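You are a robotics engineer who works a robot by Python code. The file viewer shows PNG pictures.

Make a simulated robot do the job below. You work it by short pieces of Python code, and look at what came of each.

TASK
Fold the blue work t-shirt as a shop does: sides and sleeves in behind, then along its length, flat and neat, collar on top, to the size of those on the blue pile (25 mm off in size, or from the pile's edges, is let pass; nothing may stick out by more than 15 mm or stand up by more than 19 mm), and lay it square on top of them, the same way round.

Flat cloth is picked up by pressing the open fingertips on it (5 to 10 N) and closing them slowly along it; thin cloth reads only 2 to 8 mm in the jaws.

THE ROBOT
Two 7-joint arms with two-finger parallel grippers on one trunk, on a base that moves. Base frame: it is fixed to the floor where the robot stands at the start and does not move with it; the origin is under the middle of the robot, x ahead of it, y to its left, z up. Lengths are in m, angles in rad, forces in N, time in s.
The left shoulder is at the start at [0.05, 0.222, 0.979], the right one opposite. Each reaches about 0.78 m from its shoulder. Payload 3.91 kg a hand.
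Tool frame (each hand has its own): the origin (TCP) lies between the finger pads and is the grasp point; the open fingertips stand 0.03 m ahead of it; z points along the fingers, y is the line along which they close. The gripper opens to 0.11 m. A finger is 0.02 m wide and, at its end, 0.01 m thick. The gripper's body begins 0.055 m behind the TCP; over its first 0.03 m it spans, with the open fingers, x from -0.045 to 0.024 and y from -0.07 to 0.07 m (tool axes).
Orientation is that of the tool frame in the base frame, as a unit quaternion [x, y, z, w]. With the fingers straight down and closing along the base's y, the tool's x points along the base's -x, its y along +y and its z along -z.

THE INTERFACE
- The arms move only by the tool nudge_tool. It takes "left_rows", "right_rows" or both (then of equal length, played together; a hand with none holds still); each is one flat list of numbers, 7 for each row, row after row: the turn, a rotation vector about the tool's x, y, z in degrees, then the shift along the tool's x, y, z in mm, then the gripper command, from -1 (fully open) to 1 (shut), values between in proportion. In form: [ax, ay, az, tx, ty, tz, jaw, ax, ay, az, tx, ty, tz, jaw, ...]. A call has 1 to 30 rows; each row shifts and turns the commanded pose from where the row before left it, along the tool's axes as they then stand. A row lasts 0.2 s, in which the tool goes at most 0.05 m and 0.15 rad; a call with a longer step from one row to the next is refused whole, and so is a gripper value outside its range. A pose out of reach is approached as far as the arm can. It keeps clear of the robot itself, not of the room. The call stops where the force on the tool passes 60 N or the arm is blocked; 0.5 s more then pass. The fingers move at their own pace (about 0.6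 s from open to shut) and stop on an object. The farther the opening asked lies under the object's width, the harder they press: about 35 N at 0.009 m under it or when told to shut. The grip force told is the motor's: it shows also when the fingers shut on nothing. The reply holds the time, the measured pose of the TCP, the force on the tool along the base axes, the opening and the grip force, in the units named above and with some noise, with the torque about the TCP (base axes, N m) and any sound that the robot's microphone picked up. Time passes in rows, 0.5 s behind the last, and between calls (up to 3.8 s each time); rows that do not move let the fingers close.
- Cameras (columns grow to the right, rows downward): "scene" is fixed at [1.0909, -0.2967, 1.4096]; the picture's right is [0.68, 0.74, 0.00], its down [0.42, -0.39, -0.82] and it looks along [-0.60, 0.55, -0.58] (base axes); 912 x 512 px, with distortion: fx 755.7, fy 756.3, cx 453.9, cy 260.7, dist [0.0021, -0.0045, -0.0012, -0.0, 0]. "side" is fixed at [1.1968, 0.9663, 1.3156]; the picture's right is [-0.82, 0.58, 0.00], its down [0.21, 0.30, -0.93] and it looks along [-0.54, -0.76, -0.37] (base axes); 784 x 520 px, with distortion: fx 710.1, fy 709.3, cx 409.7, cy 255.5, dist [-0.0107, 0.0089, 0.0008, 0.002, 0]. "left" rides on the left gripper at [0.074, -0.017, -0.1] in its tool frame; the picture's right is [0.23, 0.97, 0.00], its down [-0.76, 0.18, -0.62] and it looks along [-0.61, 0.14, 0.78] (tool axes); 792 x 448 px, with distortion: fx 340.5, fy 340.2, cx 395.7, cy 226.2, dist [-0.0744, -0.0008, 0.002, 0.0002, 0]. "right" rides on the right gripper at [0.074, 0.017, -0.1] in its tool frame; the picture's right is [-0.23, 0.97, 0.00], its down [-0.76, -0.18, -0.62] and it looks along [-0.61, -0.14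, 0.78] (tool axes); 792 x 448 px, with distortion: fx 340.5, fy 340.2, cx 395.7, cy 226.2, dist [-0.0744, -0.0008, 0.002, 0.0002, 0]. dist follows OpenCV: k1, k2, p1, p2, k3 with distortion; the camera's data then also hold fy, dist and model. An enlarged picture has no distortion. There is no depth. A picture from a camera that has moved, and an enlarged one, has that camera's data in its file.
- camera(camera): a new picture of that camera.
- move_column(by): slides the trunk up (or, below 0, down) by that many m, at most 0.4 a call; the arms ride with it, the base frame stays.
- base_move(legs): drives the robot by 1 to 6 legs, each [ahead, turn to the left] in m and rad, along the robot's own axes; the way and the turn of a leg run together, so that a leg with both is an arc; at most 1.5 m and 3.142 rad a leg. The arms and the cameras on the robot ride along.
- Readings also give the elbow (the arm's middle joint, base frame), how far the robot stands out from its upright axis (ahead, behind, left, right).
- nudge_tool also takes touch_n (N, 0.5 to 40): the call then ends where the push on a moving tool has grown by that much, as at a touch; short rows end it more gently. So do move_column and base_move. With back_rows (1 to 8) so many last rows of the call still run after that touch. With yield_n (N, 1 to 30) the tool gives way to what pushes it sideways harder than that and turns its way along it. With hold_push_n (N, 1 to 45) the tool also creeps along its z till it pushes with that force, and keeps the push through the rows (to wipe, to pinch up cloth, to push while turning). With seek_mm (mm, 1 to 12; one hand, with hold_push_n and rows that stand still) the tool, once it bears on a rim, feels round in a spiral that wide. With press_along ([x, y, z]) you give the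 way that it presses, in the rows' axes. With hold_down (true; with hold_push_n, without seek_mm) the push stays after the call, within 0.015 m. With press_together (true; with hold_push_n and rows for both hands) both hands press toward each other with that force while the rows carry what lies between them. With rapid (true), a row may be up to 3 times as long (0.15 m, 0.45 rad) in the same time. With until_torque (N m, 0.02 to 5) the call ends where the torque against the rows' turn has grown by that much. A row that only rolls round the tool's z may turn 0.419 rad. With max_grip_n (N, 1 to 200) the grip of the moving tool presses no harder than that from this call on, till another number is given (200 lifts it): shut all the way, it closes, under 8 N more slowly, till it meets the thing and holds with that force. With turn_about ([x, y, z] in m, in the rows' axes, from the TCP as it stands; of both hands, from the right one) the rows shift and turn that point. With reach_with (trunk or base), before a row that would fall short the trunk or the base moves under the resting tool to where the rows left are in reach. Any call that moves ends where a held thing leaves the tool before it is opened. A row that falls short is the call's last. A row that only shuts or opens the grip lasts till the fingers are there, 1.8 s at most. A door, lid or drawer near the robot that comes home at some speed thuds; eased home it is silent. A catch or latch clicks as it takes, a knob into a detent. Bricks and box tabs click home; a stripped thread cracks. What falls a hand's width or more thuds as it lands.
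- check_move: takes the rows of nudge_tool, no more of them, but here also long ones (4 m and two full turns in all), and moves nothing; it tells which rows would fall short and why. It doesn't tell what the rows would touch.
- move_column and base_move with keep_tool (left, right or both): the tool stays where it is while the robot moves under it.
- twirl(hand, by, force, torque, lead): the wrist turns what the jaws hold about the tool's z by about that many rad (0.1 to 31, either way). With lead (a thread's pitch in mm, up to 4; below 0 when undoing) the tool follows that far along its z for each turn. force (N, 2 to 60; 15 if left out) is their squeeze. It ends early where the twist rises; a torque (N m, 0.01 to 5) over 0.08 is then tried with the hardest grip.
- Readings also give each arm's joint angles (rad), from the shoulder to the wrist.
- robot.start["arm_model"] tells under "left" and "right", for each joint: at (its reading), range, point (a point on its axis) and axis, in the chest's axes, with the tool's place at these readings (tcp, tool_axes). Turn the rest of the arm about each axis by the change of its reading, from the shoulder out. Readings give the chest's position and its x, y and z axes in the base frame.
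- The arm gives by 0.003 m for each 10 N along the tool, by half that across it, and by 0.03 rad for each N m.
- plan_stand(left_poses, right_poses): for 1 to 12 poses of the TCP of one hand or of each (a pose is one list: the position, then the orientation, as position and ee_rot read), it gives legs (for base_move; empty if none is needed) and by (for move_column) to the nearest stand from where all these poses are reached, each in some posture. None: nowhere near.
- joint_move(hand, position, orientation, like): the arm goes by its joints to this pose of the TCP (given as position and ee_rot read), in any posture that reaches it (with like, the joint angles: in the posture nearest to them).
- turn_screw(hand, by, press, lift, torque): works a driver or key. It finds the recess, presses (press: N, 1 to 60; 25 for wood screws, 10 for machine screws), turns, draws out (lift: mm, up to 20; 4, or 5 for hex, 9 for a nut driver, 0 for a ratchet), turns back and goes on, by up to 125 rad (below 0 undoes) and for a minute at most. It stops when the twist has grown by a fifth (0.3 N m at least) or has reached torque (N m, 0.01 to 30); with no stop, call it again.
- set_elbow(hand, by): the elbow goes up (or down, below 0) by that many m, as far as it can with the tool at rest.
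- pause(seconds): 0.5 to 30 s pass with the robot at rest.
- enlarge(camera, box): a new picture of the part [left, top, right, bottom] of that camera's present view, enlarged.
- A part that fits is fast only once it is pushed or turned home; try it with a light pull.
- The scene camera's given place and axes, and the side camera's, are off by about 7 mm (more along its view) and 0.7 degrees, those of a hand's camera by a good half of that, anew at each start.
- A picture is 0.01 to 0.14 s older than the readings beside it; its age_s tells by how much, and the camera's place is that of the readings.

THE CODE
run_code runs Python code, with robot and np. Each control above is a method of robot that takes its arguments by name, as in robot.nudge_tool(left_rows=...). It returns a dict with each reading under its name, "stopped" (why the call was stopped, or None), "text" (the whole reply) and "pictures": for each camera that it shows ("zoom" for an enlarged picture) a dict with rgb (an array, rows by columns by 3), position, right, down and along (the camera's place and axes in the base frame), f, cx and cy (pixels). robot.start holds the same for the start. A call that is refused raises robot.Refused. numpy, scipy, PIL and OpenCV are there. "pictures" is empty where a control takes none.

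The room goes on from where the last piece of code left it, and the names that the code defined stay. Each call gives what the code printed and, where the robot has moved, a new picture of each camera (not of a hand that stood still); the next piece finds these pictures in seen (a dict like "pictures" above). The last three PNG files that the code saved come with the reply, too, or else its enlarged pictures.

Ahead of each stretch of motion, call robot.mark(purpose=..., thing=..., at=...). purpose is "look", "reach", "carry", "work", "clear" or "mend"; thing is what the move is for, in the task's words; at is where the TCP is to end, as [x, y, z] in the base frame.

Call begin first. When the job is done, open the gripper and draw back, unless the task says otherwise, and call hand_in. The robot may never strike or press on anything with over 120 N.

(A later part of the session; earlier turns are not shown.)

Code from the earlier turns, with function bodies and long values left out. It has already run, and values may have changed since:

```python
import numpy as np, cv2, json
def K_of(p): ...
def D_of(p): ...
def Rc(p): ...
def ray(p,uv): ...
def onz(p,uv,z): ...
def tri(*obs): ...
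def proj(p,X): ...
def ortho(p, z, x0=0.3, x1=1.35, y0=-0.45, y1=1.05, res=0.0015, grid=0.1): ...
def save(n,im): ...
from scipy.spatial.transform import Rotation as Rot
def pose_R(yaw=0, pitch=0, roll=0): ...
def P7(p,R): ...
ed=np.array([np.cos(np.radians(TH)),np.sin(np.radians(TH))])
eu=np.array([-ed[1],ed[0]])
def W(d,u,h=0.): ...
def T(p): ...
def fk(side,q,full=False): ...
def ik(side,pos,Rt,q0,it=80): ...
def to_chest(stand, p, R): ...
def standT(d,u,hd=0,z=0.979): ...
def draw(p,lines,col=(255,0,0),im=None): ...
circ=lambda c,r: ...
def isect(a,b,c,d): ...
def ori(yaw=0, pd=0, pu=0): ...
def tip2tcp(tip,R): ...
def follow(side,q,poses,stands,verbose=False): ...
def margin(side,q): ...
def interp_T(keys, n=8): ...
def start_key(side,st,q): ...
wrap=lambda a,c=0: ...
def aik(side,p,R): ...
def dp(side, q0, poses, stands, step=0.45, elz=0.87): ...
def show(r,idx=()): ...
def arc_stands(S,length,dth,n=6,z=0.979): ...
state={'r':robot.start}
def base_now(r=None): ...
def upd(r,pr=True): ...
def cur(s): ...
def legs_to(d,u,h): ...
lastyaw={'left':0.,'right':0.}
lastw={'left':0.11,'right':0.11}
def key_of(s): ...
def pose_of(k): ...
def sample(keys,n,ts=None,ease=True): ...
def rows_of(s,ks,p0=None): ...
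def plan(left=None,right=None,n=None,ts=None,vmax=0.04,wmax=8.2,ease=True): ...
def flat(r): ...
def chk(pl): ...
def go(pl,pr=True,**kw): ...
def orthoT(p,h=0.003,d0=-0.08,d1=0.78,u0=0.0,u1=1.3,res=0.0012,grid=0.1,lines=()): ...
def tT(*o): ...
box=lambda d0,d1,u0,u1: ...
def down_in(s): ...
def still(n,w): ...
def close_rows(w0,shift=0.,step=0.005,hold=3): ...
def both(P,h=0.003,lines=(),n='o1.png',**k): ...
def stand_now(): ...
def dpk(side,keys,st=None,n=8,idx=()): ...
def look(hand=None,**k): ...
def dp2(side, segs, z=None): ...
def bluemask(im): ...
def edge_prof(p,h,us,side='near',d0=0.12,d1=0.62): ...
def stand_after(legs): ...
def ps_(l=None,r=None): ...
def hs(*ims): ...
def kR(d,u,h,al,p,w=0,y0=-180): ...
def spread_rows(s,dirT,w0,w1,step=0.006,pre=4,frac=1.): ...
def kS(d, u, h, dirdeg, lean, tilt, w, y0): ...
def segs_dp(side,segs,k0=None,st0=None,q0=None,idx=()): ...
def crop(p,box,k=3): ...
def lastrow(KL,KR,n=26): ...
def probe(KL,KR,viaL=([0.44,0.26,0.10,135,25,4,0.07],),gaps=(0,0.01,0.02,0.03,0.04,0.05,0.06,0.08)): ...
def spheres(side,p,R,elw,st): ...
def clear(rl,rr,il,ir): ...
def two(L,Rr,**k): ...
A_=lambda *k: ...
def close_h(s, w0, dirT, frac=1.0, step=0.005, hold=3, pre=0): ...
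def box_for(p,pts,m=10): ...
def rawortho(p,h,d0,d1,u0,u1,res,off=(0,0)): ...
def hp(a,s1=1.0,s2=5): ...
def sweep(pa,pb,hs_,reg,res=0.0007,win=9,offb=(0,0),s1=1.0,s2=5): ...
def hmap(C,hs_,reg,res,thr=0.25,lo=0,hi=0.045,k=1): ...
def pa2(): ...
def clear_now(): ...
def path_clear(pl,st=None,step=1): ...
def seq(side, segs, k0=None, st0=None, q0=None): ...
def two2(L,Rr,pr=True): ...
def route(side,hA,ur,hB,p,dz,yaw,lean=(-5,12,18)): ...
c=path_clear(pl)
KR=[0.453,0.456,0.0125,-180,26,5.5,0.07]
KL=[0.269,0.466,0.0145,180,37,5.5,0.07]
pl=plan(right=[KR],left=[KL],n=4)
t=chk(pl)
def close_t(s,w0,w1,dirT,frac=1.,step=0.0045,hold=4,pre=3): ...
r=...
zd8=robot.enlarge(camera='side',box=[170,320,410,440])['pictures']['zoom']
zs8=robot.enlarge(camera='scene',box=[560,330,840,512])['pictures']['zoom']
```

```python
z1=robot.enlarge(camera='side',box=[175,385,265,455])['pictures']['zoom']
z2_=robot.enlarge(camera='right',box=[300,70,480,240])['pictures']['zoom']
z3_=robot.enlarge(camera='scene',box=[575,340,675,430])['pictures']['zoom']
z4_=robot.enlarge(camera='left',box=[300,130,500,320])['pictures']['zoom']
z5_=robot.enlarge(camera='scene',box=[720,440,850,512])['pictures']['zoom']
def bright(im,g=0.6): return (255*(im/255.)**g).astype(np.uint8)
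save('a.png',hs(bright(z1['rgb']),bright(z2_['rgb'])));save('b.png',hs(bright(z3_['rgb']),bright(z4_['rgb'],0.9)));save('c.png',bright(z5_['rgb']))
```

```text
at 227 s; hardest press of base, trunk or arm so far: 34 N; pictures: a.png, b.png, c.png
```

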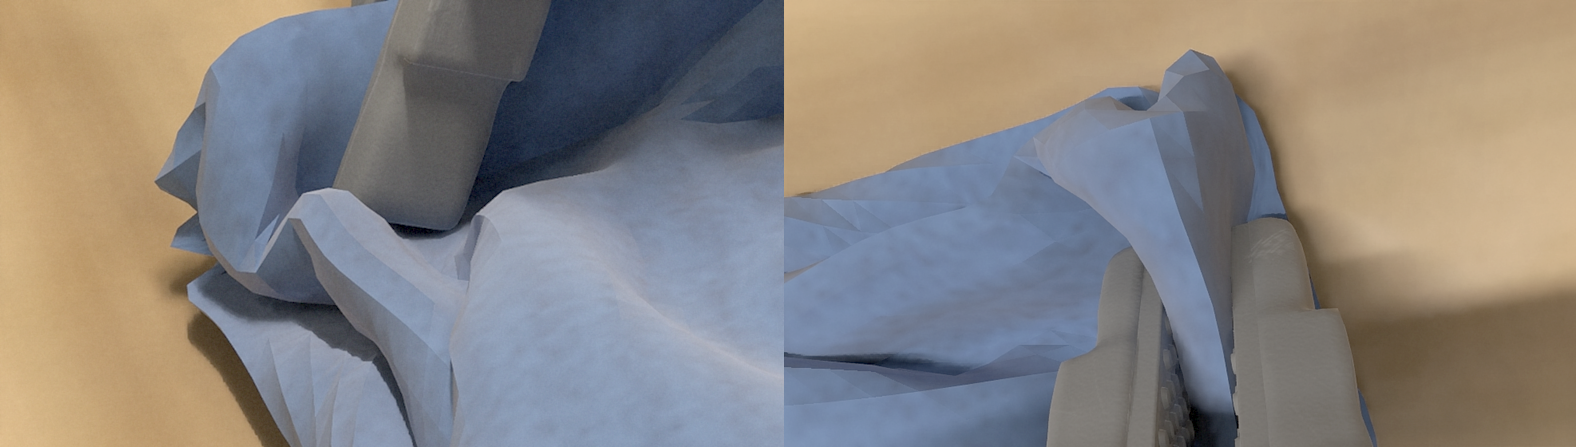

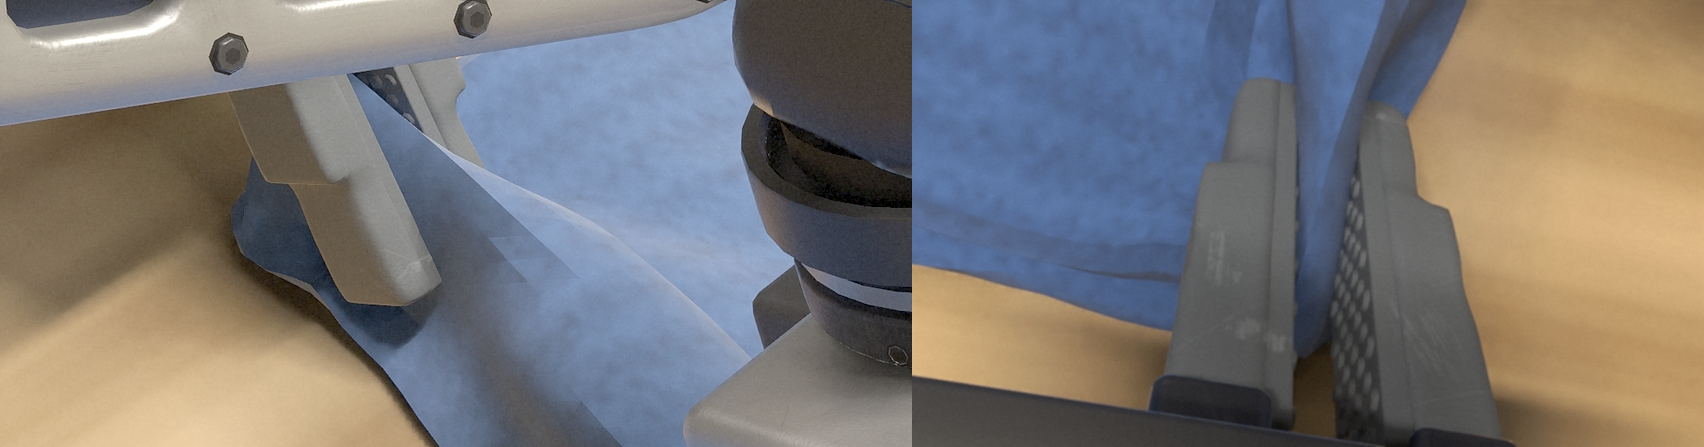

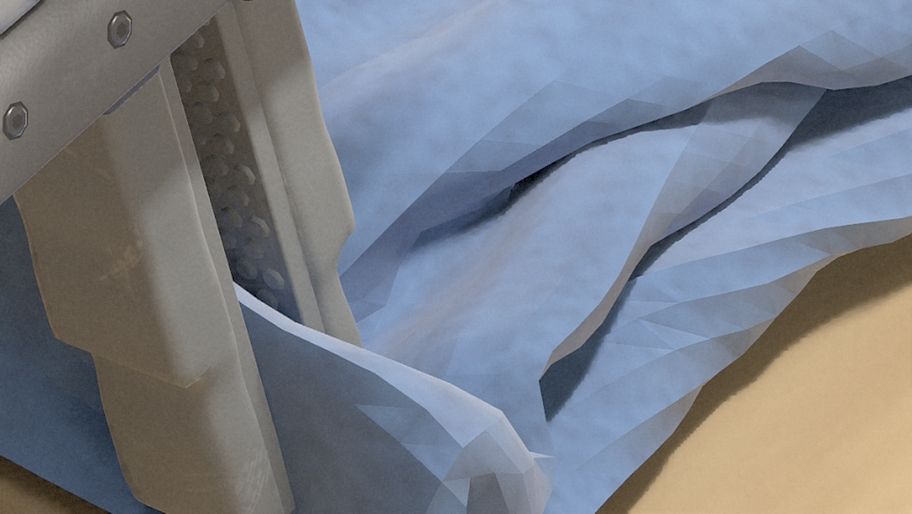

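```python
Rr=[[0.451,0.492,0.06,-180,27,4,0],[0.445,0.495,0.18,-180,30,1,0],[0.439,0.492,0.285,-180,32,0,0]]
L=[[0.267,0.502,0.062,180,37,4,0],[0.261,0.499,0.181,180,39,1,0],[0.255,0.492,0.286,180,41,0,0]]
pl=plan(left=L,right=Rr,ts=[0,0.25,0.65,1],n=18);t=chk(pl);c=path_clear(pl);print(c)
if 'every row' in t and c[-1][0]>0.012:
    robot.mark(purpose='carry',thing='folded blue t-shirt to the blue pile',at=[float(v) for v in pose_of([0.439,0.492,0.355,-180,32,0])[0]])
    r=go(pl);print(clear_now(),[l for l in r['text'].split('\n') if 'leant' in l])
```

```text
check 18 every row is in reach
('margins', 0.52, 0.49, 'D', np.float64(0.425), np.float64(0.543), [0.032, 0.032, 0.032, 0.031, 0.031, 0.03, 0.029, 0.027, 0.026, 0.024, 0.023, 0.022, 0.022, 0.021, 0.021, 0.02, 0.02, 0.02], (0.02, 'cam-wrist'))
t 231.3 stopped None base [-0.156  0.428 15.659] chest z 0.9785
  left tip [0.2579 0.4932 0.2818] w 0.0087 g 34.9 F [-0.2, -0.2, -0.2] q [2.227, 0.208, -1.332, 1.653, -1.562, 1.634, 1.239]
  right tip [0.4405 0.4954 0.2789] w 0.0077 g 24.1 F [-1.9, -1.3, -1.6] q [2.176, 0.138, -1.616, 0.876, -1.595, 1.688, 0.956]
[(0.019, 'cam-wrist'), (0.021, 'cam-fore'), (0.037, 'body-fore'), (0.046, 'cam-flange'), (0.056, 'flange-fore')] []
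at 231 s; hardest press of base, trunk or arm so far: 34 N; pictures: scene, right, left, side
```

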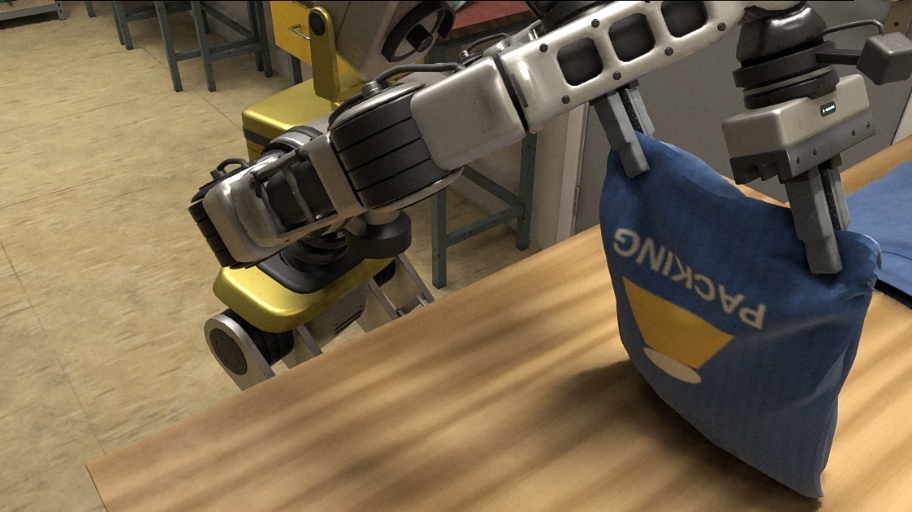

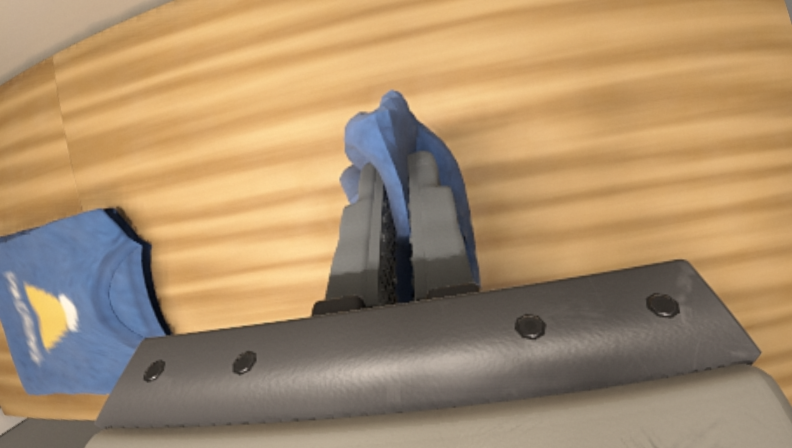

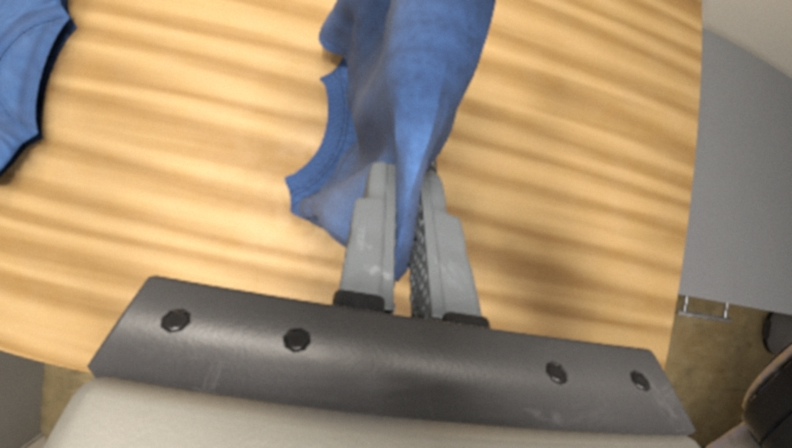

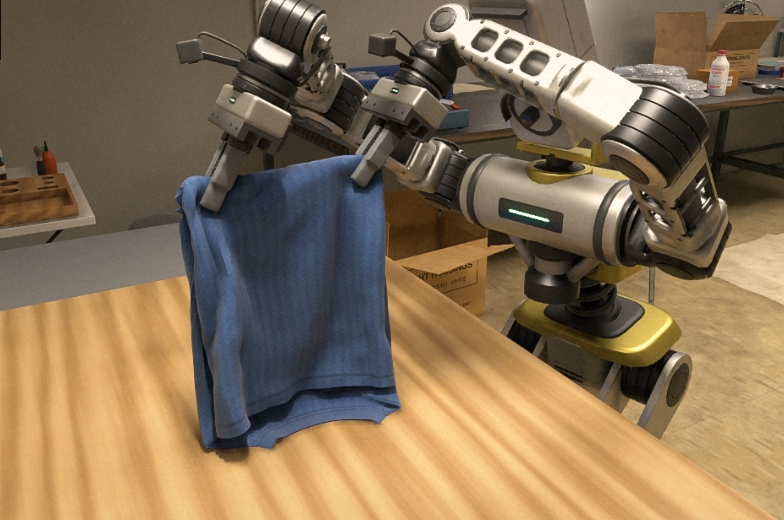

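```python
r=upd(robot.move_column(by=0.09));print(clear_now(),[l for l in r['text'].split('\n') if 'leant' in l])
PE=look(['left','right'])
zd9=robot.enlarge(camera='side',box=[130,90,470,420])['pictures']['zoom'];save('c.png',bright(zd9['rgb'],0.75))
zs9=robot.enlarge(camera='scene',box=[560,60,912,480])['pictures']['zoom'];save('b.png',bright(zs9['rgb'],0.75))
```

```text
t 233.4 stopped None base [-0.156  0.428 15.659] chest z 1.0691
  left tip [0.2584 0.4936 0.3706] w 0.0087 g 34.8 F [-1.2, 1.2, -0.4] q [2.232, 0.211, -1.342, 1.658, -1.557, 1.623, 1.241]
  right tip [0.4409 0.4951 0.3681] w 0.0077 g 23.5 F [-1.1, -1.5, -0.6] q [2.18, 0.141, -1.628, 0.885, -1.587, 1.681, 0.962]
[(0.019, 'cam-wrist'), (0.022, 'cam-fore'), (0.038, 'body-fore'), (0.046, 'cam-flange'), (0.056, 'flange-fore')] []
at 234 s; hardest press of base, trunk or arm so far: 34 N; pictures: scene, right, left, side, c.png, b.png
```

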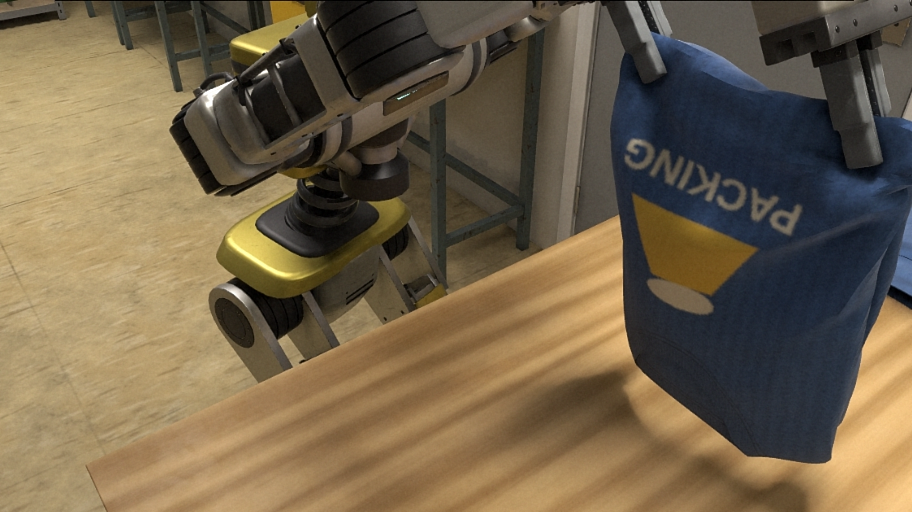

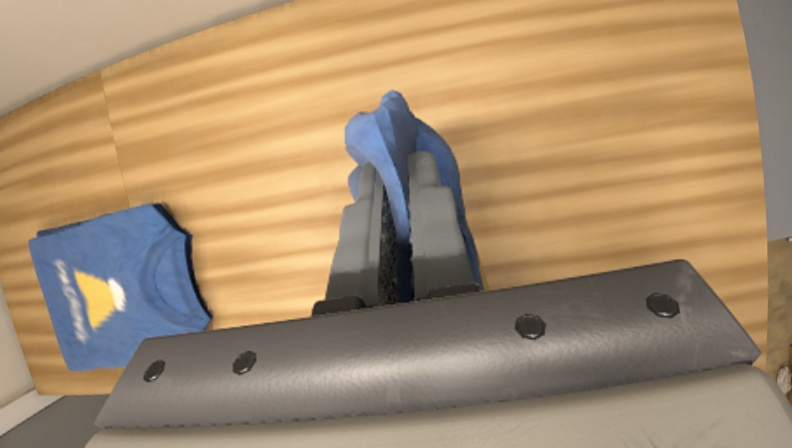

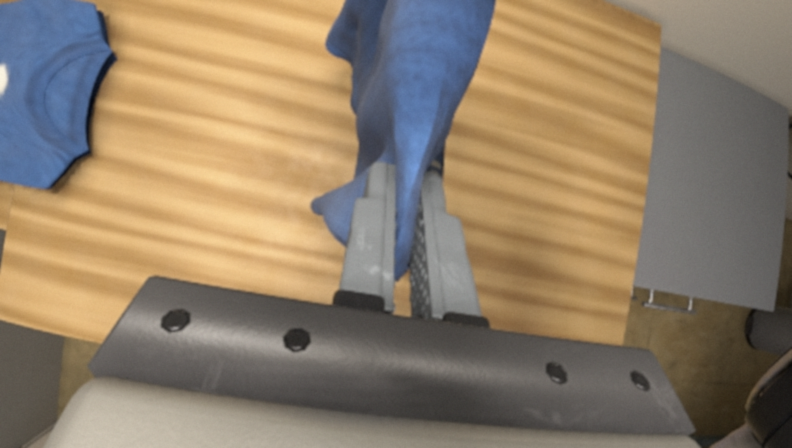

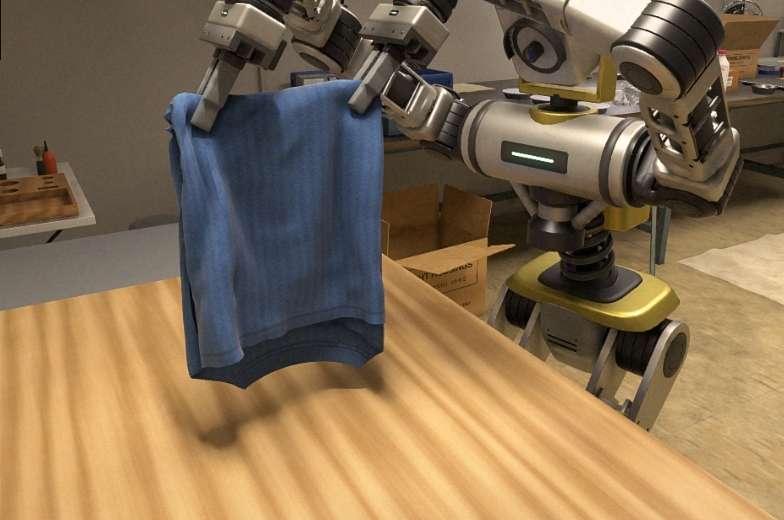

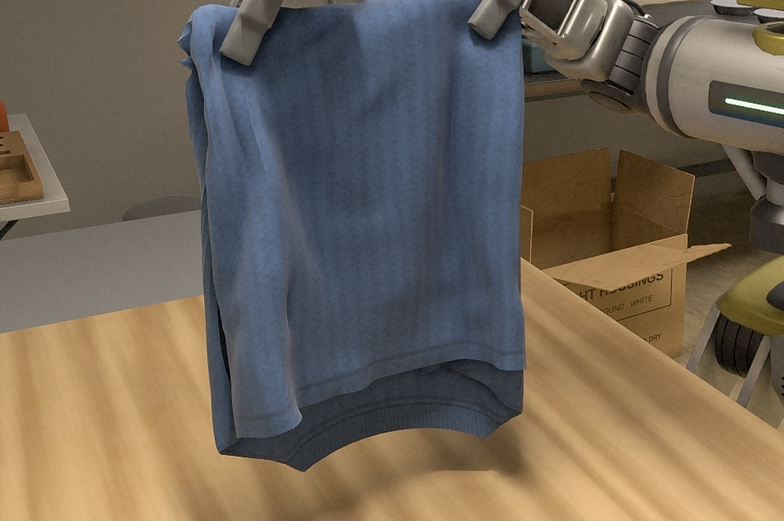

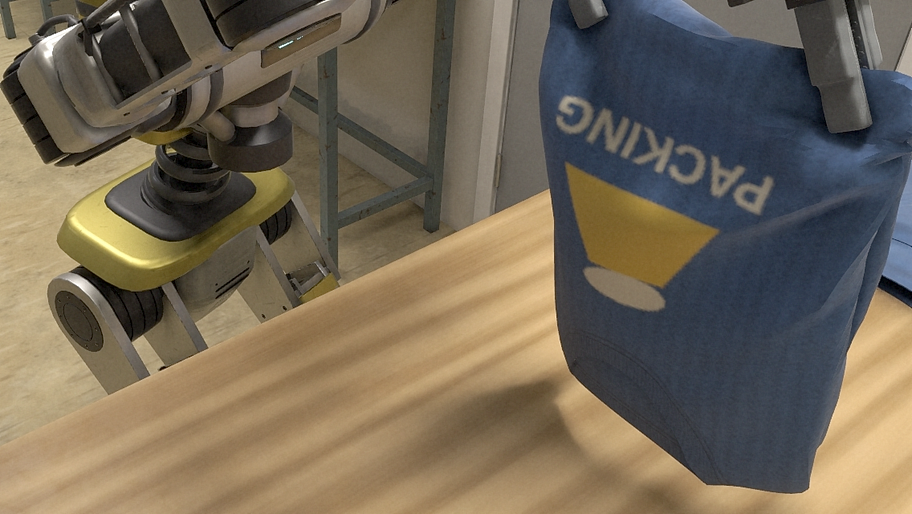

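```python
S_,D_=PE['scene'],PE['side']
print('far neck',tT((S_,(750,456)),(D_,(245,389))),'far shoulder',tT((S_,(831,461)),(D_,(191,377))),'near neck',tT((S_,(637,364)),(D_,(361,367))))
def on_u(p,uv,u):
    o,d=ray(p,uv);o2=T(o);d2=T(o+d)-o2;return (o2+d2*(u-o2[1])/d2[1]).round(3)
for n,uv in(('near shoulder',(384,351)),('hem far',(200,368)),('hem far2',(243,359)),('hem near',(384,323)),('hem mid',(300,327))): print(n,on_u(D_,uv,0.5),on_u(D_,uv,0.53))
zp3=robot.enlarge(camera='right',box=[10,185,230,390])['pictures']['zoom'];print(T(zp3['position']))
kw=dict(d0=0.1,d1=0.54,u0=0.84,u1=1.48,res=0.0008,grid=0.05)
save('a.png',np.hstack([orthoT(zp3,0.0,**kw),orthoT(zp3,0.035,**kw)]));save('b.png',zp3['rgb'])
```

```text
far neck (array([0.4174, 0.5101, 0.0413]), [0.0003, 0.0003]) far shoulder (array([0.4807, 0.5224, 0.0844]), [0.0012, 0.0012]) near neck (array([0.2647, 0.5249, 0.0365]), [0.0017, 0.0017])
near shoulder [0.219 0.5   0.034] [0.234 0.53  0.053]
hem far [0.466 0.5   0.08 ] [0.472 0.53  0.097]
hem far2 [0.414 0.5   0.077] [0.422 0.53  0.094]
hem near [0.218 0.5   0.077] [0.234 0.53  0.094]
hem mid [0.338 0.5   0.102] [0.349 0.53  0.118]
[0.43543099 0.47970811 0.518     ]
at 234 s; hardest press of base, trunk or arm so far: 34 N; pictures: a.png, b.png
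```

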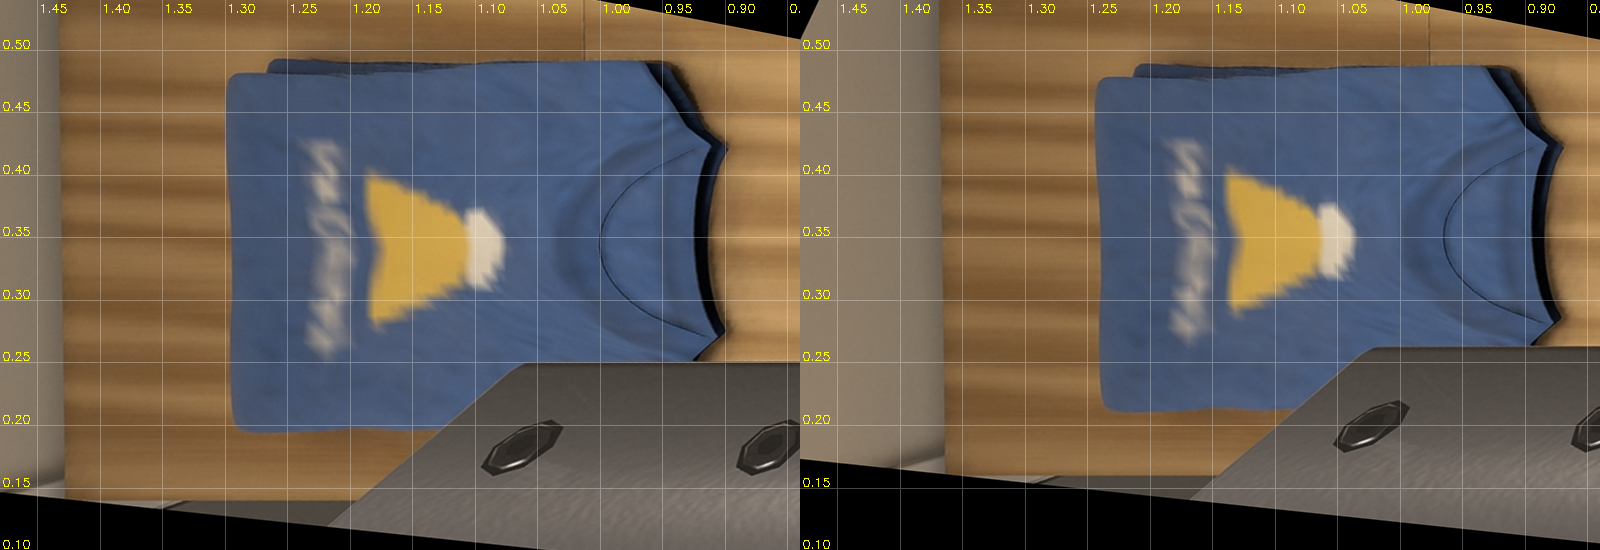

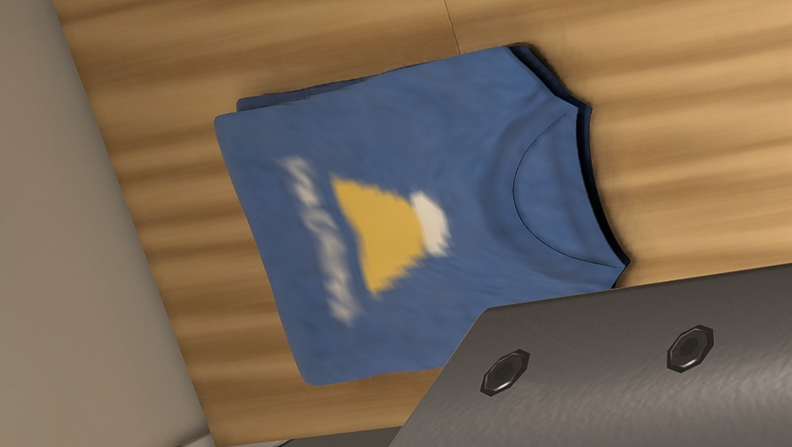

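```python
for n,uv in(('top near',(345,80)),('top near edge',(381,85)),('top mid',(300,86)),('top far',(232,95)),('top far edge',(180,94)),('Ltip',(360,112)),('Rtip',(207,131))): print(n,on_u(D_,uv,0.494))
print(on_u(S_,(680,40),0.494),on_u(S_,(810,103),0.494),on_u(S_,(745,78),0.485))
def route2(side,ur,hA,hB,p,dzdown,lean=(0,8,12),dr=-0.158):
    d=0.441 if side=='right' else 0.257;yaw=-180 if side=='right' else 180
    return [('goto',(dr,ur,hA)),A_([d,0.86,0.33,yaw,p,0]),A_([d,0.98,0.295,yaw,p,lean[1]]),('col',-dzdown),('keep',(0,hB-hA)),A_([d,1.12,0.15,yaw,p-2,lean[1]],[d,1.215,0.06,yaw,p-4,lean[2]]),A_([d,1.25,0.09,yaw,p-4,lean[2]])]
for ur,hA,hB in((0.76,16,58),(0.78,12,55),(0.80,10,52),(0.82,8,50)):
    for ln in((0,8,12),(0,0,0)):
        print(ur,hA,hB,ln);a,b_=two2(route2('left',ur,hA,hB,41,0.07,ln),route2('right',ur,hA,hB,32,0.07,ln))
    if a['ok']:print('    arrive',a['ks'][0].round(3),b_['ks'][0].round(3))
```

```text
top near [0.262 0.494 0.402]
top near edge [0.214 0.494 0.393]
top mid [0.318 0.494 0.399]
top far [0.396 0.494 0.395]
top far edge [0.451 0.494 0.4  ]
Ltip [0.243 0.494 0.363]
Rtip [0.427 0.494 0.359]
[0.268 0.494 0.406] [0.385 0.494 0.393] [0.336 0.485 0.398]
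0.76 16 58 (0, 8, 12)
   L 0.25 [0.42 0.55j6] [0.39 0.58j1] [0.34 0.49j4] [0.34 0.49j4] [0.47 0.26j2] [0.51 0.44j2] [0.53 0.43j2]
   R fail none 0.588 seg 6
0.76 16 58 (0, 0, 0)
   L 0.3 [0.42 0.55j6] [0.39 0.58j1] [0.34 0.48j4] [0.34 0.48j4] [0.48 0.30j2] [0.53 0.44j2] [0.56 0.40j2]
   R fail none 0.591 seg 2
    arrive [  0.256   0.828   0.371 180.79   40.536   0.459] [   0.439    0.83     0.368 -179.198   31.263    0.06 ]
0.78 12 55 (0, 8, 12)
   L 0.27 [0.42 0.55j6] [0.38 0.58j1] [0.33 0.45j4] [0.33 0.45j4] [0.47 0.27j2] [0.49 0.51j2] [0.51 0.52j2]
   R fail none 0.588 seg 6
0.78 12 55 (0, 0, 0)
   L 0.32 [0.42 0.55j6] [0.38 0.58j1] [0.33 0.43j4] [0.33 0.43j4] [0.47 0.32j2] [0.51 0.54j2] [0.53 0.52j2]
   R fail none 0.591 seg 2
    arrive [  0.26    0.819   0.371 176.79   40.47   -2.37 ] [   0.442    0.809    0.368 -183.198   31.191   -2.121]
0.8 10 52 (0, 8, 12)
   L 0.29 [0.42 0.55j6] [0.38 0.56j6] [0.33 0.44j4] [0.33 0.44j4] [0.46 0.29j2] [0.47 0.58j2] [0.49 0.59j2]
   R fail none 0.587 seg 6
0.8 10 52 (0, 0, 0)
   L 0.34 [0.42 0.55j6] [0.38 0.56j6] [0.33 0.42j4] [0.33 0.42j4] [0.46 0.34j2] [0.49 0.62j2] [0.51 0.62j2]
   R fail none 0.595 seg 2
    arrive [  0.261   0.824   0.371 174.79   40.362  -3.781] [   0.443    0.808    0.368 -185.198   31.098   -3.208]
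0.82 8 50 (0, 8, 12)
   L 0.28 [0.42 0.55j6] [0.39 0.52j6] [0.33 0.43j4] [0.33 0.43j4] [0.45 0.28j2] [0.46 0.61j2] [0.47 0.64j2]
   R 0.18 [0.54 0.49j6] [0.54 0.50j2] [0.57 0.18j2] [0.57 0.18j2] [0.42 0.18j6] [0.54 0.57j6] [0.58 0.48j2]
   clr 0.019cam-wrist 0.02cam-wrist 0.022cam-wrist 0.022cam-wrist 0.022cam-wrist 0.026cam-wrist 0.026cam-wrist
0.82 8 50 (0, 0, 0)
   L 0.34 [0.42 0.55j6] [0.39 0.52j6] [0.32 0.41j4] [0.32 0.41j4] [0.45 0.34j2] [0.47 0.66j2] [0.49 0.67j2]
   R fail none 0.589 seg 2
    arrive [  0.262   0.83    0.371 172.79   40.206  -5.187] [   0.443    0.807    0.368 -187.198   30.967   -4.292]
at 234 s; hardest press of base, trunk or arm so far: 34 N; pictures: none, as the robot has not moved
```

```python
print('bench legs',[T(onz(S_,uv,0)).round(2) for uv in((440,287),(525,250),(308,180),(385,152))],'door bottom?',T(onz(S_,(575,232),0)).round(2))
print('elbows',T(state['r']['left_elbow']).round(3),T(state['r']['right_elbow']).round(3),state['r']['stands out'])
hb=base_now()[2]
def route3(side,h1,ur,hA,hB,p,dr=-0.16):
    d=0.441 if side=='right' else 0.257;yaw=-180 if side=='right' else 180
    return [('col',0.035),('keep',(0,h1-hb)),('goto',(dr,ur,hA)),A_([d,0.80,0.335,yaw,p,-3]),A_([d,0.88,0.30,yaw,p,0]),A_([d,1.03,0.285,yaw,p,8]),('col',-0.09),('keep',(0,hB-hA)),A_([d,1.12,0.14,yaw,p-2,5],[d,1.215,0.06,yaw,p-4,3]),A_([d,1.245,0.09,yaw,p-4,5])]
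for h1,ur,hA,hB in((30,0.84,15,55),(34,0.84,19,55),(34,0.86,17,52),(38,0.85,22,55)):
    print(h1,ur,hA,hB);a,b_=two2(route3('left',h1,ur,hA,hB,42),route3('right',h1,ur,hA,hB,33))
    if a['ok']:
        eu_=[T(Rot.from_euler('z',st[2]).as_matrix()@e+np.array([st[0],st[1],st[3]]))[1] for e,st in zip(a['el'],a['ss'])]
        print('    arrive',a['ks'][2].round(3),b_['ks'][2].round(3),'left elbow u max',round(max(eu_),3))
```

```text
bench legs [array([-0.87,  1.08, -0.8 ]), array([-0.87,  1.42, -0.8 ]), array([-1.72,  1.08, -0.8 ]), array([-1.74,  1.44, -0.8 ])] door bottom? [-0.85  1.63 -0.8 ]
elbows [0.039 0.758 0.453] [0.19  0.27  0.437] [0.61, 0.29, 0.32, 0.31]
30 0.84 15 55
   L 0.26 [0.42 0.55j6] [0.46 0.41j2] [0.46 0.41j2] [0.43 0.36j2] [0.37 0.58j2] [0.32 0.39j4] [0.32 0.39j4] [0.45 0.26j2] [0.48 0.50j2] [0.49 0.52j2]
   R 0.35 [0.54 0.49j6] [0.50 0.44j6] [0.50 0.44j6] [0.47 0.49j3] [0.48 0.59j3] [0.55 0.35j2] [0.55 0.35j2] [0.40 0.43j3] [0.53 0.60j6] [0.56 0.60j6]
   clr 0.019cam-wrist 0.019cam-wrist 0.019cam-wrist 0.019cam-wrist 0.019cam-wrist 0.021cam-wrist 0.021cam-wrist 0.021cam-wrist 0.024cam-wrist 0.024cam-wrist
    arrive [  0.258   0.796   0.406 165.449  39.213 -10.282] [   0.434    0.75     0.403 -194.54    30.164   -8.213] left elbow u max 1.25
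34 0.84 19 55
   L 0.26 [0.42 0.55j6] [0.47 0.35j2] [0.47 0.35j2] [0.44 0.30j2] [0.38 0.51j2] [0.33 0.45j4] [0.33 0.45j4] [0.45 0.26j2] [0.48 0.50j2] [0.49 0.52j2]
   R 0.38 [0.54 0.49j6] [0.48 0.38j3] [0.48 0.38j3] [0.45 0.42j3] [0.47 0.54j3] [0.53 0.44j2] [0.53 0.44j2] [0.40 0.43j3] [0.53 0.60j6] [0.56 0.60j6]
   clr 0.019cam-wrist 0.019cam-wrist 0.019cam-wrist 0.019cam-wrist 0.019cam-wrist 0.021cam-wrist 0.021cam-wrist 0.021cam-wrist 0.024cam-wrist 0.024cam-wrist
    arrive [  0.258   0.796   0.406 165.449  39.213 -10.282] [   0.434    0.75     0.403 -194.54    30.164   -8.213] left elbow u max 1.25
34 0.86 17 52
   L 0.26 [0.42 0.55j6] [0.47 0.35j2] [0.47 0.35j2] [0.44 0.26j2] [0.39 0.48j2] [0.33 0.44j4] [0.33 0.44j4] [0.44 0.27j2] [0.46 0.55j2] [0.47 0.58j2]
   R 0.38 [0.54 0.49j6] [0.48 0.38j3] [0.48 0.38j3] [0.45 0.41j3] [0.46 0.53j3] [0.53 0.46j2] [0.53 0.46j2] [0.40 0.46j3] [0.53 0.60j6] [0.55 0.60j6]
   clr 0.019cam-wrist 0.019cam-wrist 0.019cam-wrist 0.019cam-wrist 0.019cam-wrist 0.021cam-wrist 0.021cam-wrist 0.021cam-wrist 0.024cam-wrist 0.024cam-wrist
    arrive [  0.256   0.801   0.406 163.449  38.83  -11.645] [   0.431    0.749    0.403 -196.54    29.859   -9.261] left elbow u max 1.278
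38 0.85 22 55
   L 0.22 [0.42 0.55j6] [0.48 0.29j2] [0.48 0.29j2] [0.45 0.22j2] [0.40 0.43j2] [0.35 0.49j1] [0.35 0.49j1] [0.45 0.23j2] [0.47 0.51j2] [0.49 0.53j2]
   R 0.37 [0.54 0.49j6] [0.47 0.37j6] [0.47 0.37j6] [0.44 0.45j3] [0.45 0.59j3] [0.52 0.58j2] [0.52 0.58j2] [0.40 0.38j3] [0.53 0.60j6] [0.55 0.60j6]
   clr 0.019cam-wrist 0.019cam-wrist 0.019cam-wrist 0.019cam-wrist 0.019cam-wrist 0.021cam-wrist 0.021cam-wrist 0.021cam-wrist 0.024cam-wrist 0.024cam-wrist
    arrive [  0.257   0.799   0.406 164.449  39.028 -10.965] [   0.433    0.75     0.403 -195.54    30.016   -8.738] left elbow u max 1.265
at 234 s; hardest press of base, trunk or arm so far: 34 N; pictures: none, as the robot has not moved
```

```python
robot.mark(purpose='carry',thing='folded blue t-shirt to the blue pile',at=[float(v) for v in pose_of([0.434,0.75,0.403,-195,30,-8])[0]])
r=upd(robot.move_column(by=0.035))
r=upd(robot.base_move(legs=[[0,float(np.radians(30-base_now()[2]))]],keep_tool='both'));print(clear_now())
def arc_delta(l,h0,dh):
    ch=l*np.sin(np.radians(abs(dh))/2)/(np.radians(abs(dh))/2);m=np.radians(h0+dh/2);return np.array([ch*np.cos(m),ch*np.sin(m)])
b=base_now();S=np.array([-0.162,0.85])-arc_delta(0.21,86,-72)
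x,y=np.linalg.solve(np.array([[-np.cos(np.radians(b[2])),np.cos(np.radians(86))],[-np.sin(np.radians(b[2])),np.sin(np.radians(86))]]),S-b[:2]);print(S,x,y)
if r['stopped'] is None:
    r=upd(robot.base_move(legs=[[-float(x),0],[0,float(np.radians(86-b[2]))],[float(y),0]]));print(clear_now(),r['stands out'],[l for l in r['text'].split('\n') if 'leant' in l])
```

```text
t 235.4 stopped None base [-0.156  0.428 15.659] chest z 1.1029
  left tip [0.2584 0.4932 0.4061] w 0.0087 g 34.9 F [-0.7, 1.9, 0.1] q [2.236, 0.209, -1.34, 1.653, -1.555, 1.627, 1.237]
  right tip [0.4411 0.4953 0.4027] w 0.0077 g 23.0 F [0.3, -1.1, -2.7] q [2.183, 0.136, -1.635, 0.876, -1.58, 1.679, 0.958]
t 238.2 stopped None base [-0.161  0.426 30.212] chest z 1.103
  left tip [0.2581 0.4926 0.4066] w 0.0087 g 34.6 F [0.6, 1.5, 0.6] q [2.222, -0.024, -1.297, 1.466, -1.56, 1.515, 1.084]
  right tip [0.441  0.4944 0.403 ] w 0.0077 g 23.2 F [-1.1, 0.9, -3.2] q [2.25, 0.529, -1.676, 1.244, -1.614, 1.787, 1.129]
[(0.019, 'cam-wrist'), (0.029, 'cam-fore'), (0.046, 'cam-flange'), (0.063, 'body-fore'), (0.075, 'flange-fore')]
[-0.28827739  0.69950846] 0.17656507440752234 0.36343266025656745
t 244.2 stopped None base [-0.282  0.694 84.528] chest z 1.103
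  left tip [-0.0948  1.0714  0.4067] w 0.0084 g 34.9 F [-0.6, -2.7, 0.3] q [2.222, -0.024, -1.299, 1.466, -1.562, 1.515, 1.086]
  right tip [0.0088 1.2217 0.4036] w 0.0077 g 23.3 F [1.7, -2.3, -1.9] q [2.25, 0.529, -1.674, 1.244, -1.614, 1.787, 1.127]
[(0.019, 'cam-wrist'), (0.028, 'cam-fore'), (0.046, 'cam-flange'), (0.062, 'body-fore'), (0.075, 'flange-fore')] [0.57, 0.29, 0.29, 0.42] []
at 244 s; hardest press of base, trunk or arm so far: 34 N; pictures: scene, right, left, side
```

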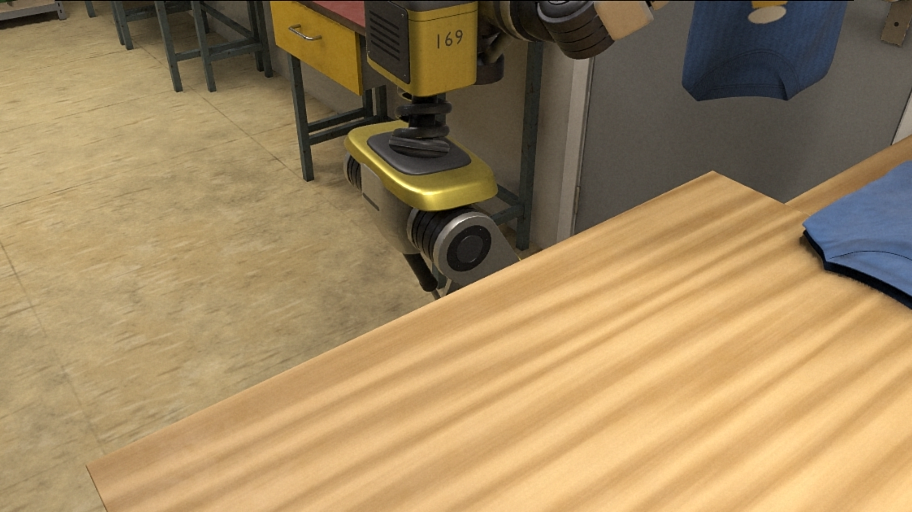

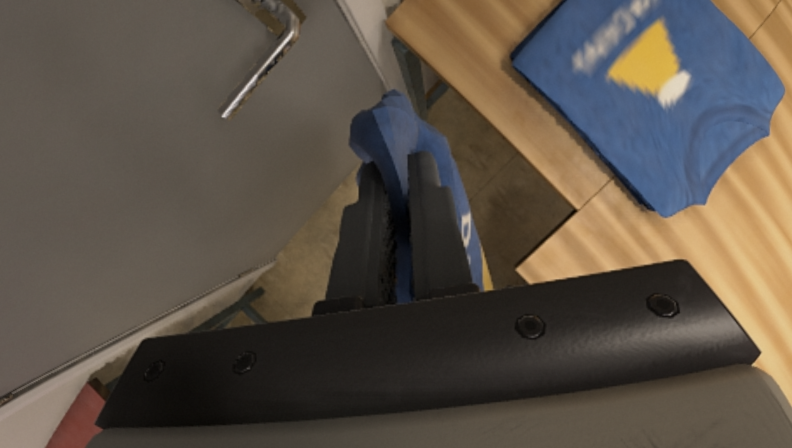

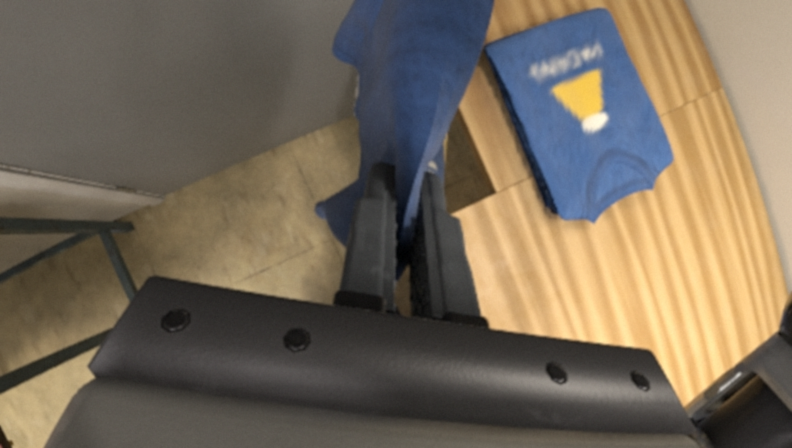

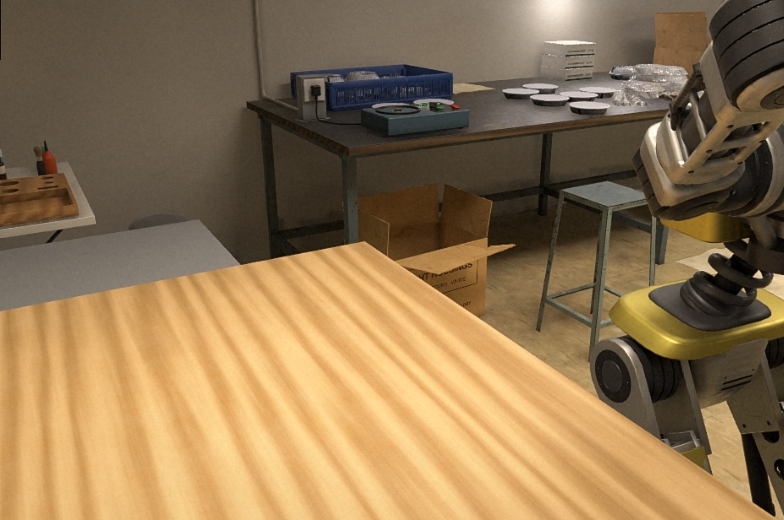

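```python
PF=look(['left','right'])
zp4=robot.enlarge(camera='right',box=[490,0,792,230])['pictures']['zoom'];zp5=robot.enlarge(camera='left',box=[470,0,700,235])['pictures']['zoom']
print(T(zp4['position']),T(zp5['position']))
kw=dict(d0=0.1,d1=0.54,u0=0.84,u1=1.32,res=0.0007,grid=0.05)
save('a.png',np.vstack([np.hstack([orthoT(p,h,**kw) for p in(zp4,zp5,zp3)]) for h in(0.0,0.033)]))
print('hang tip',on_u(PF['scene'],(698,100),1.09),on_u(PF['scene'],(787,99),1.22))
```

```text
[0.0193333  1.21023055 0.5527    ] [-0.12608091  1.06051499  0.5533    ]
hang tip [-0.105  1.09   0.072] [-0.014  1.22   0.072]
at 246 s; hardest press of base, trunk or arm so far: 34 N; pictures: none, as the robot has not moved
```

```python
kw=dict(d0=0.12,d1=0.53,u0=0.85,u1=1.31,res=0.0008,grid=0.05)
save('a.png',np.hstack([orthoT(p,0.0,**kw) for p in(zp4,zp5,zp3)]));save('b.png',np.hstack([orthoT(p,0.033,**kw) for p in(zp4,zp5,zp3)]));save('c.png',hs(zp4['rgb'],zp5['rgb']))
```

```text
at 246 s; hardest press of base, trunk or arm so far: 34 N; pictures: a.png, b.png, c.png
```

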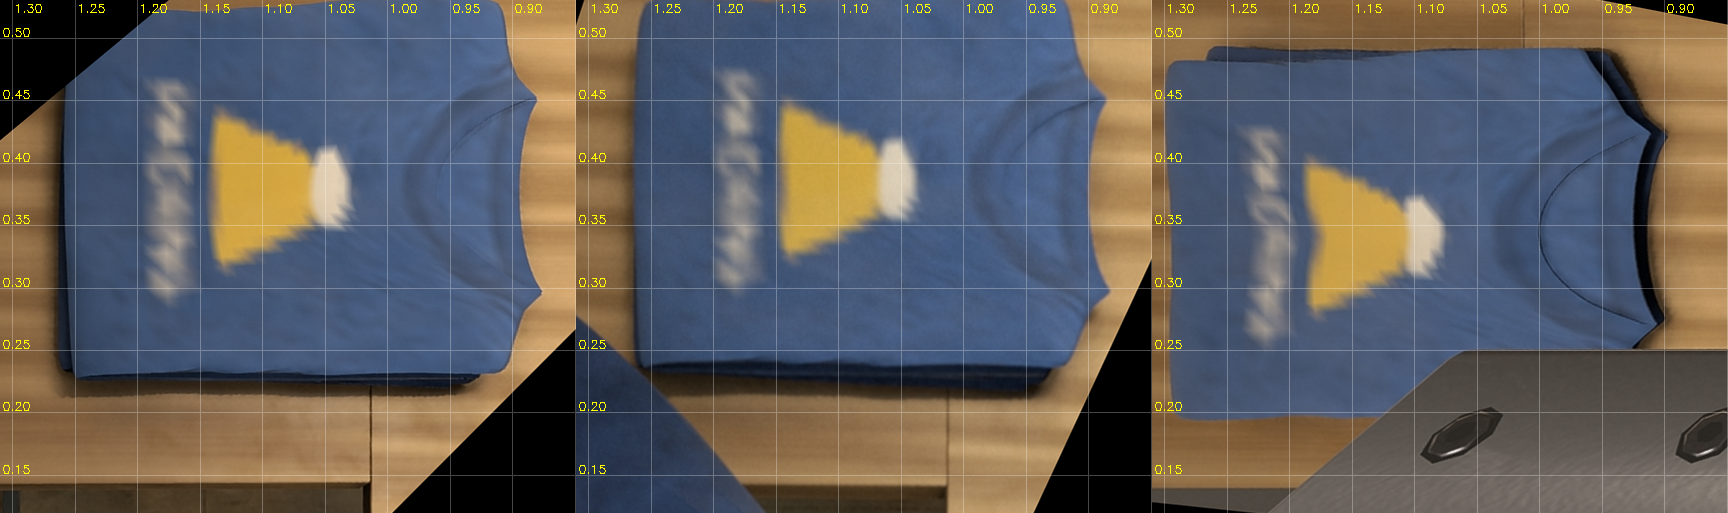

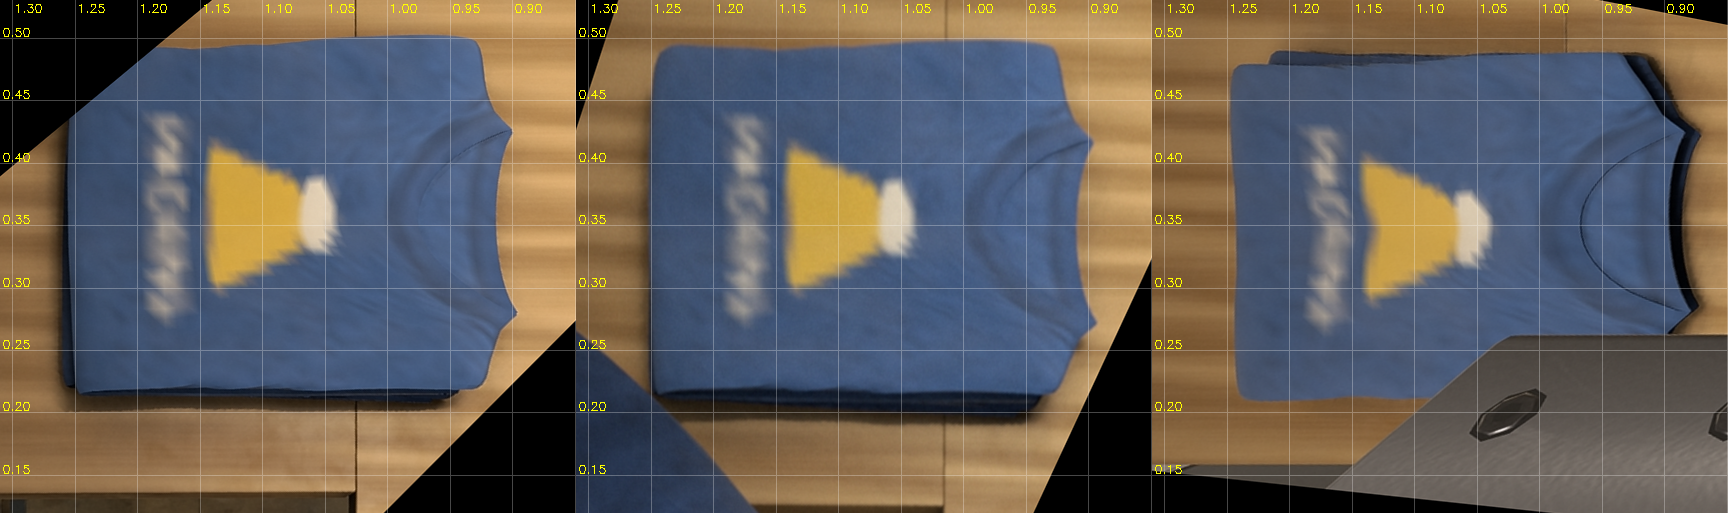

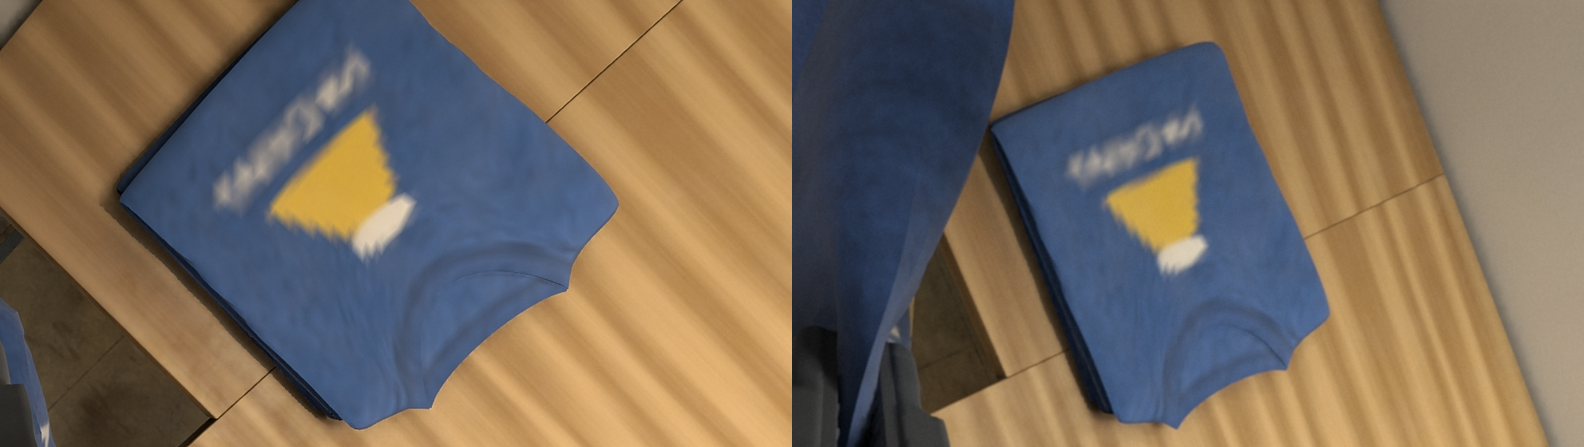

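```python
b=base_now();dh=14-b[2]
A=np.c_[[np.cos(np.radians(b[2])),np.sin(np.radians(b[2]))],arc_delta(1,b[2],dh)];x,l=np.linalg.solve(A,np.array([-0.163,0.85])-b[:2]);print(x,l)
r=upd(robot.base_move(legs=[[float(x),0],[float(l),float(np.radians(dh))]]));print(clear_now(),r['stands out'],[l for l in r['text'].split('\n') if 'leant' in l])
lastyaw['left']=165;lastyaw['right']=-195;print(key_of('left').round(3),key_of('right').round(3))
```

```text
0.020089894169427032 0.19070557867475008
t 250.1 stopped None base [-0.162  0.846 15.315] chest z 1.103
  left tip [0.2554 0.8081 0.4064] w 0.0081 g 34.8 F [-0.3, 1.1, -0.3] q [2.222, -0.024, -1.297, 1.466, -1.56, 1.517, 1.086]
  right tip [0.4334 0.7643 0.4029] w 0.0077 g 23.0 F [-1.3, -1.1, -1.5] q [2.248, 0.527, -1.672, 1.241, -1.616, 1.787, 1.127]
[(0.019, 'cam-wrist'), (0.029, 'cam-fore'), (0.046, 'cam-flange'), (0.062, 'body-fore'), (0.075, 'flange-fore')] [0.57, 0.29, 0.29, 0.42] []
[  0.255   0.808   0.406 165.812  39.267 -10.041   0.   ] [   0.433    0.764    0.403 -193.915   30.372   -7.83     0.   ]
at 250 s; hardest press of base, trunk or arm so far: 34 N; pictures: scene, right, left, side
```

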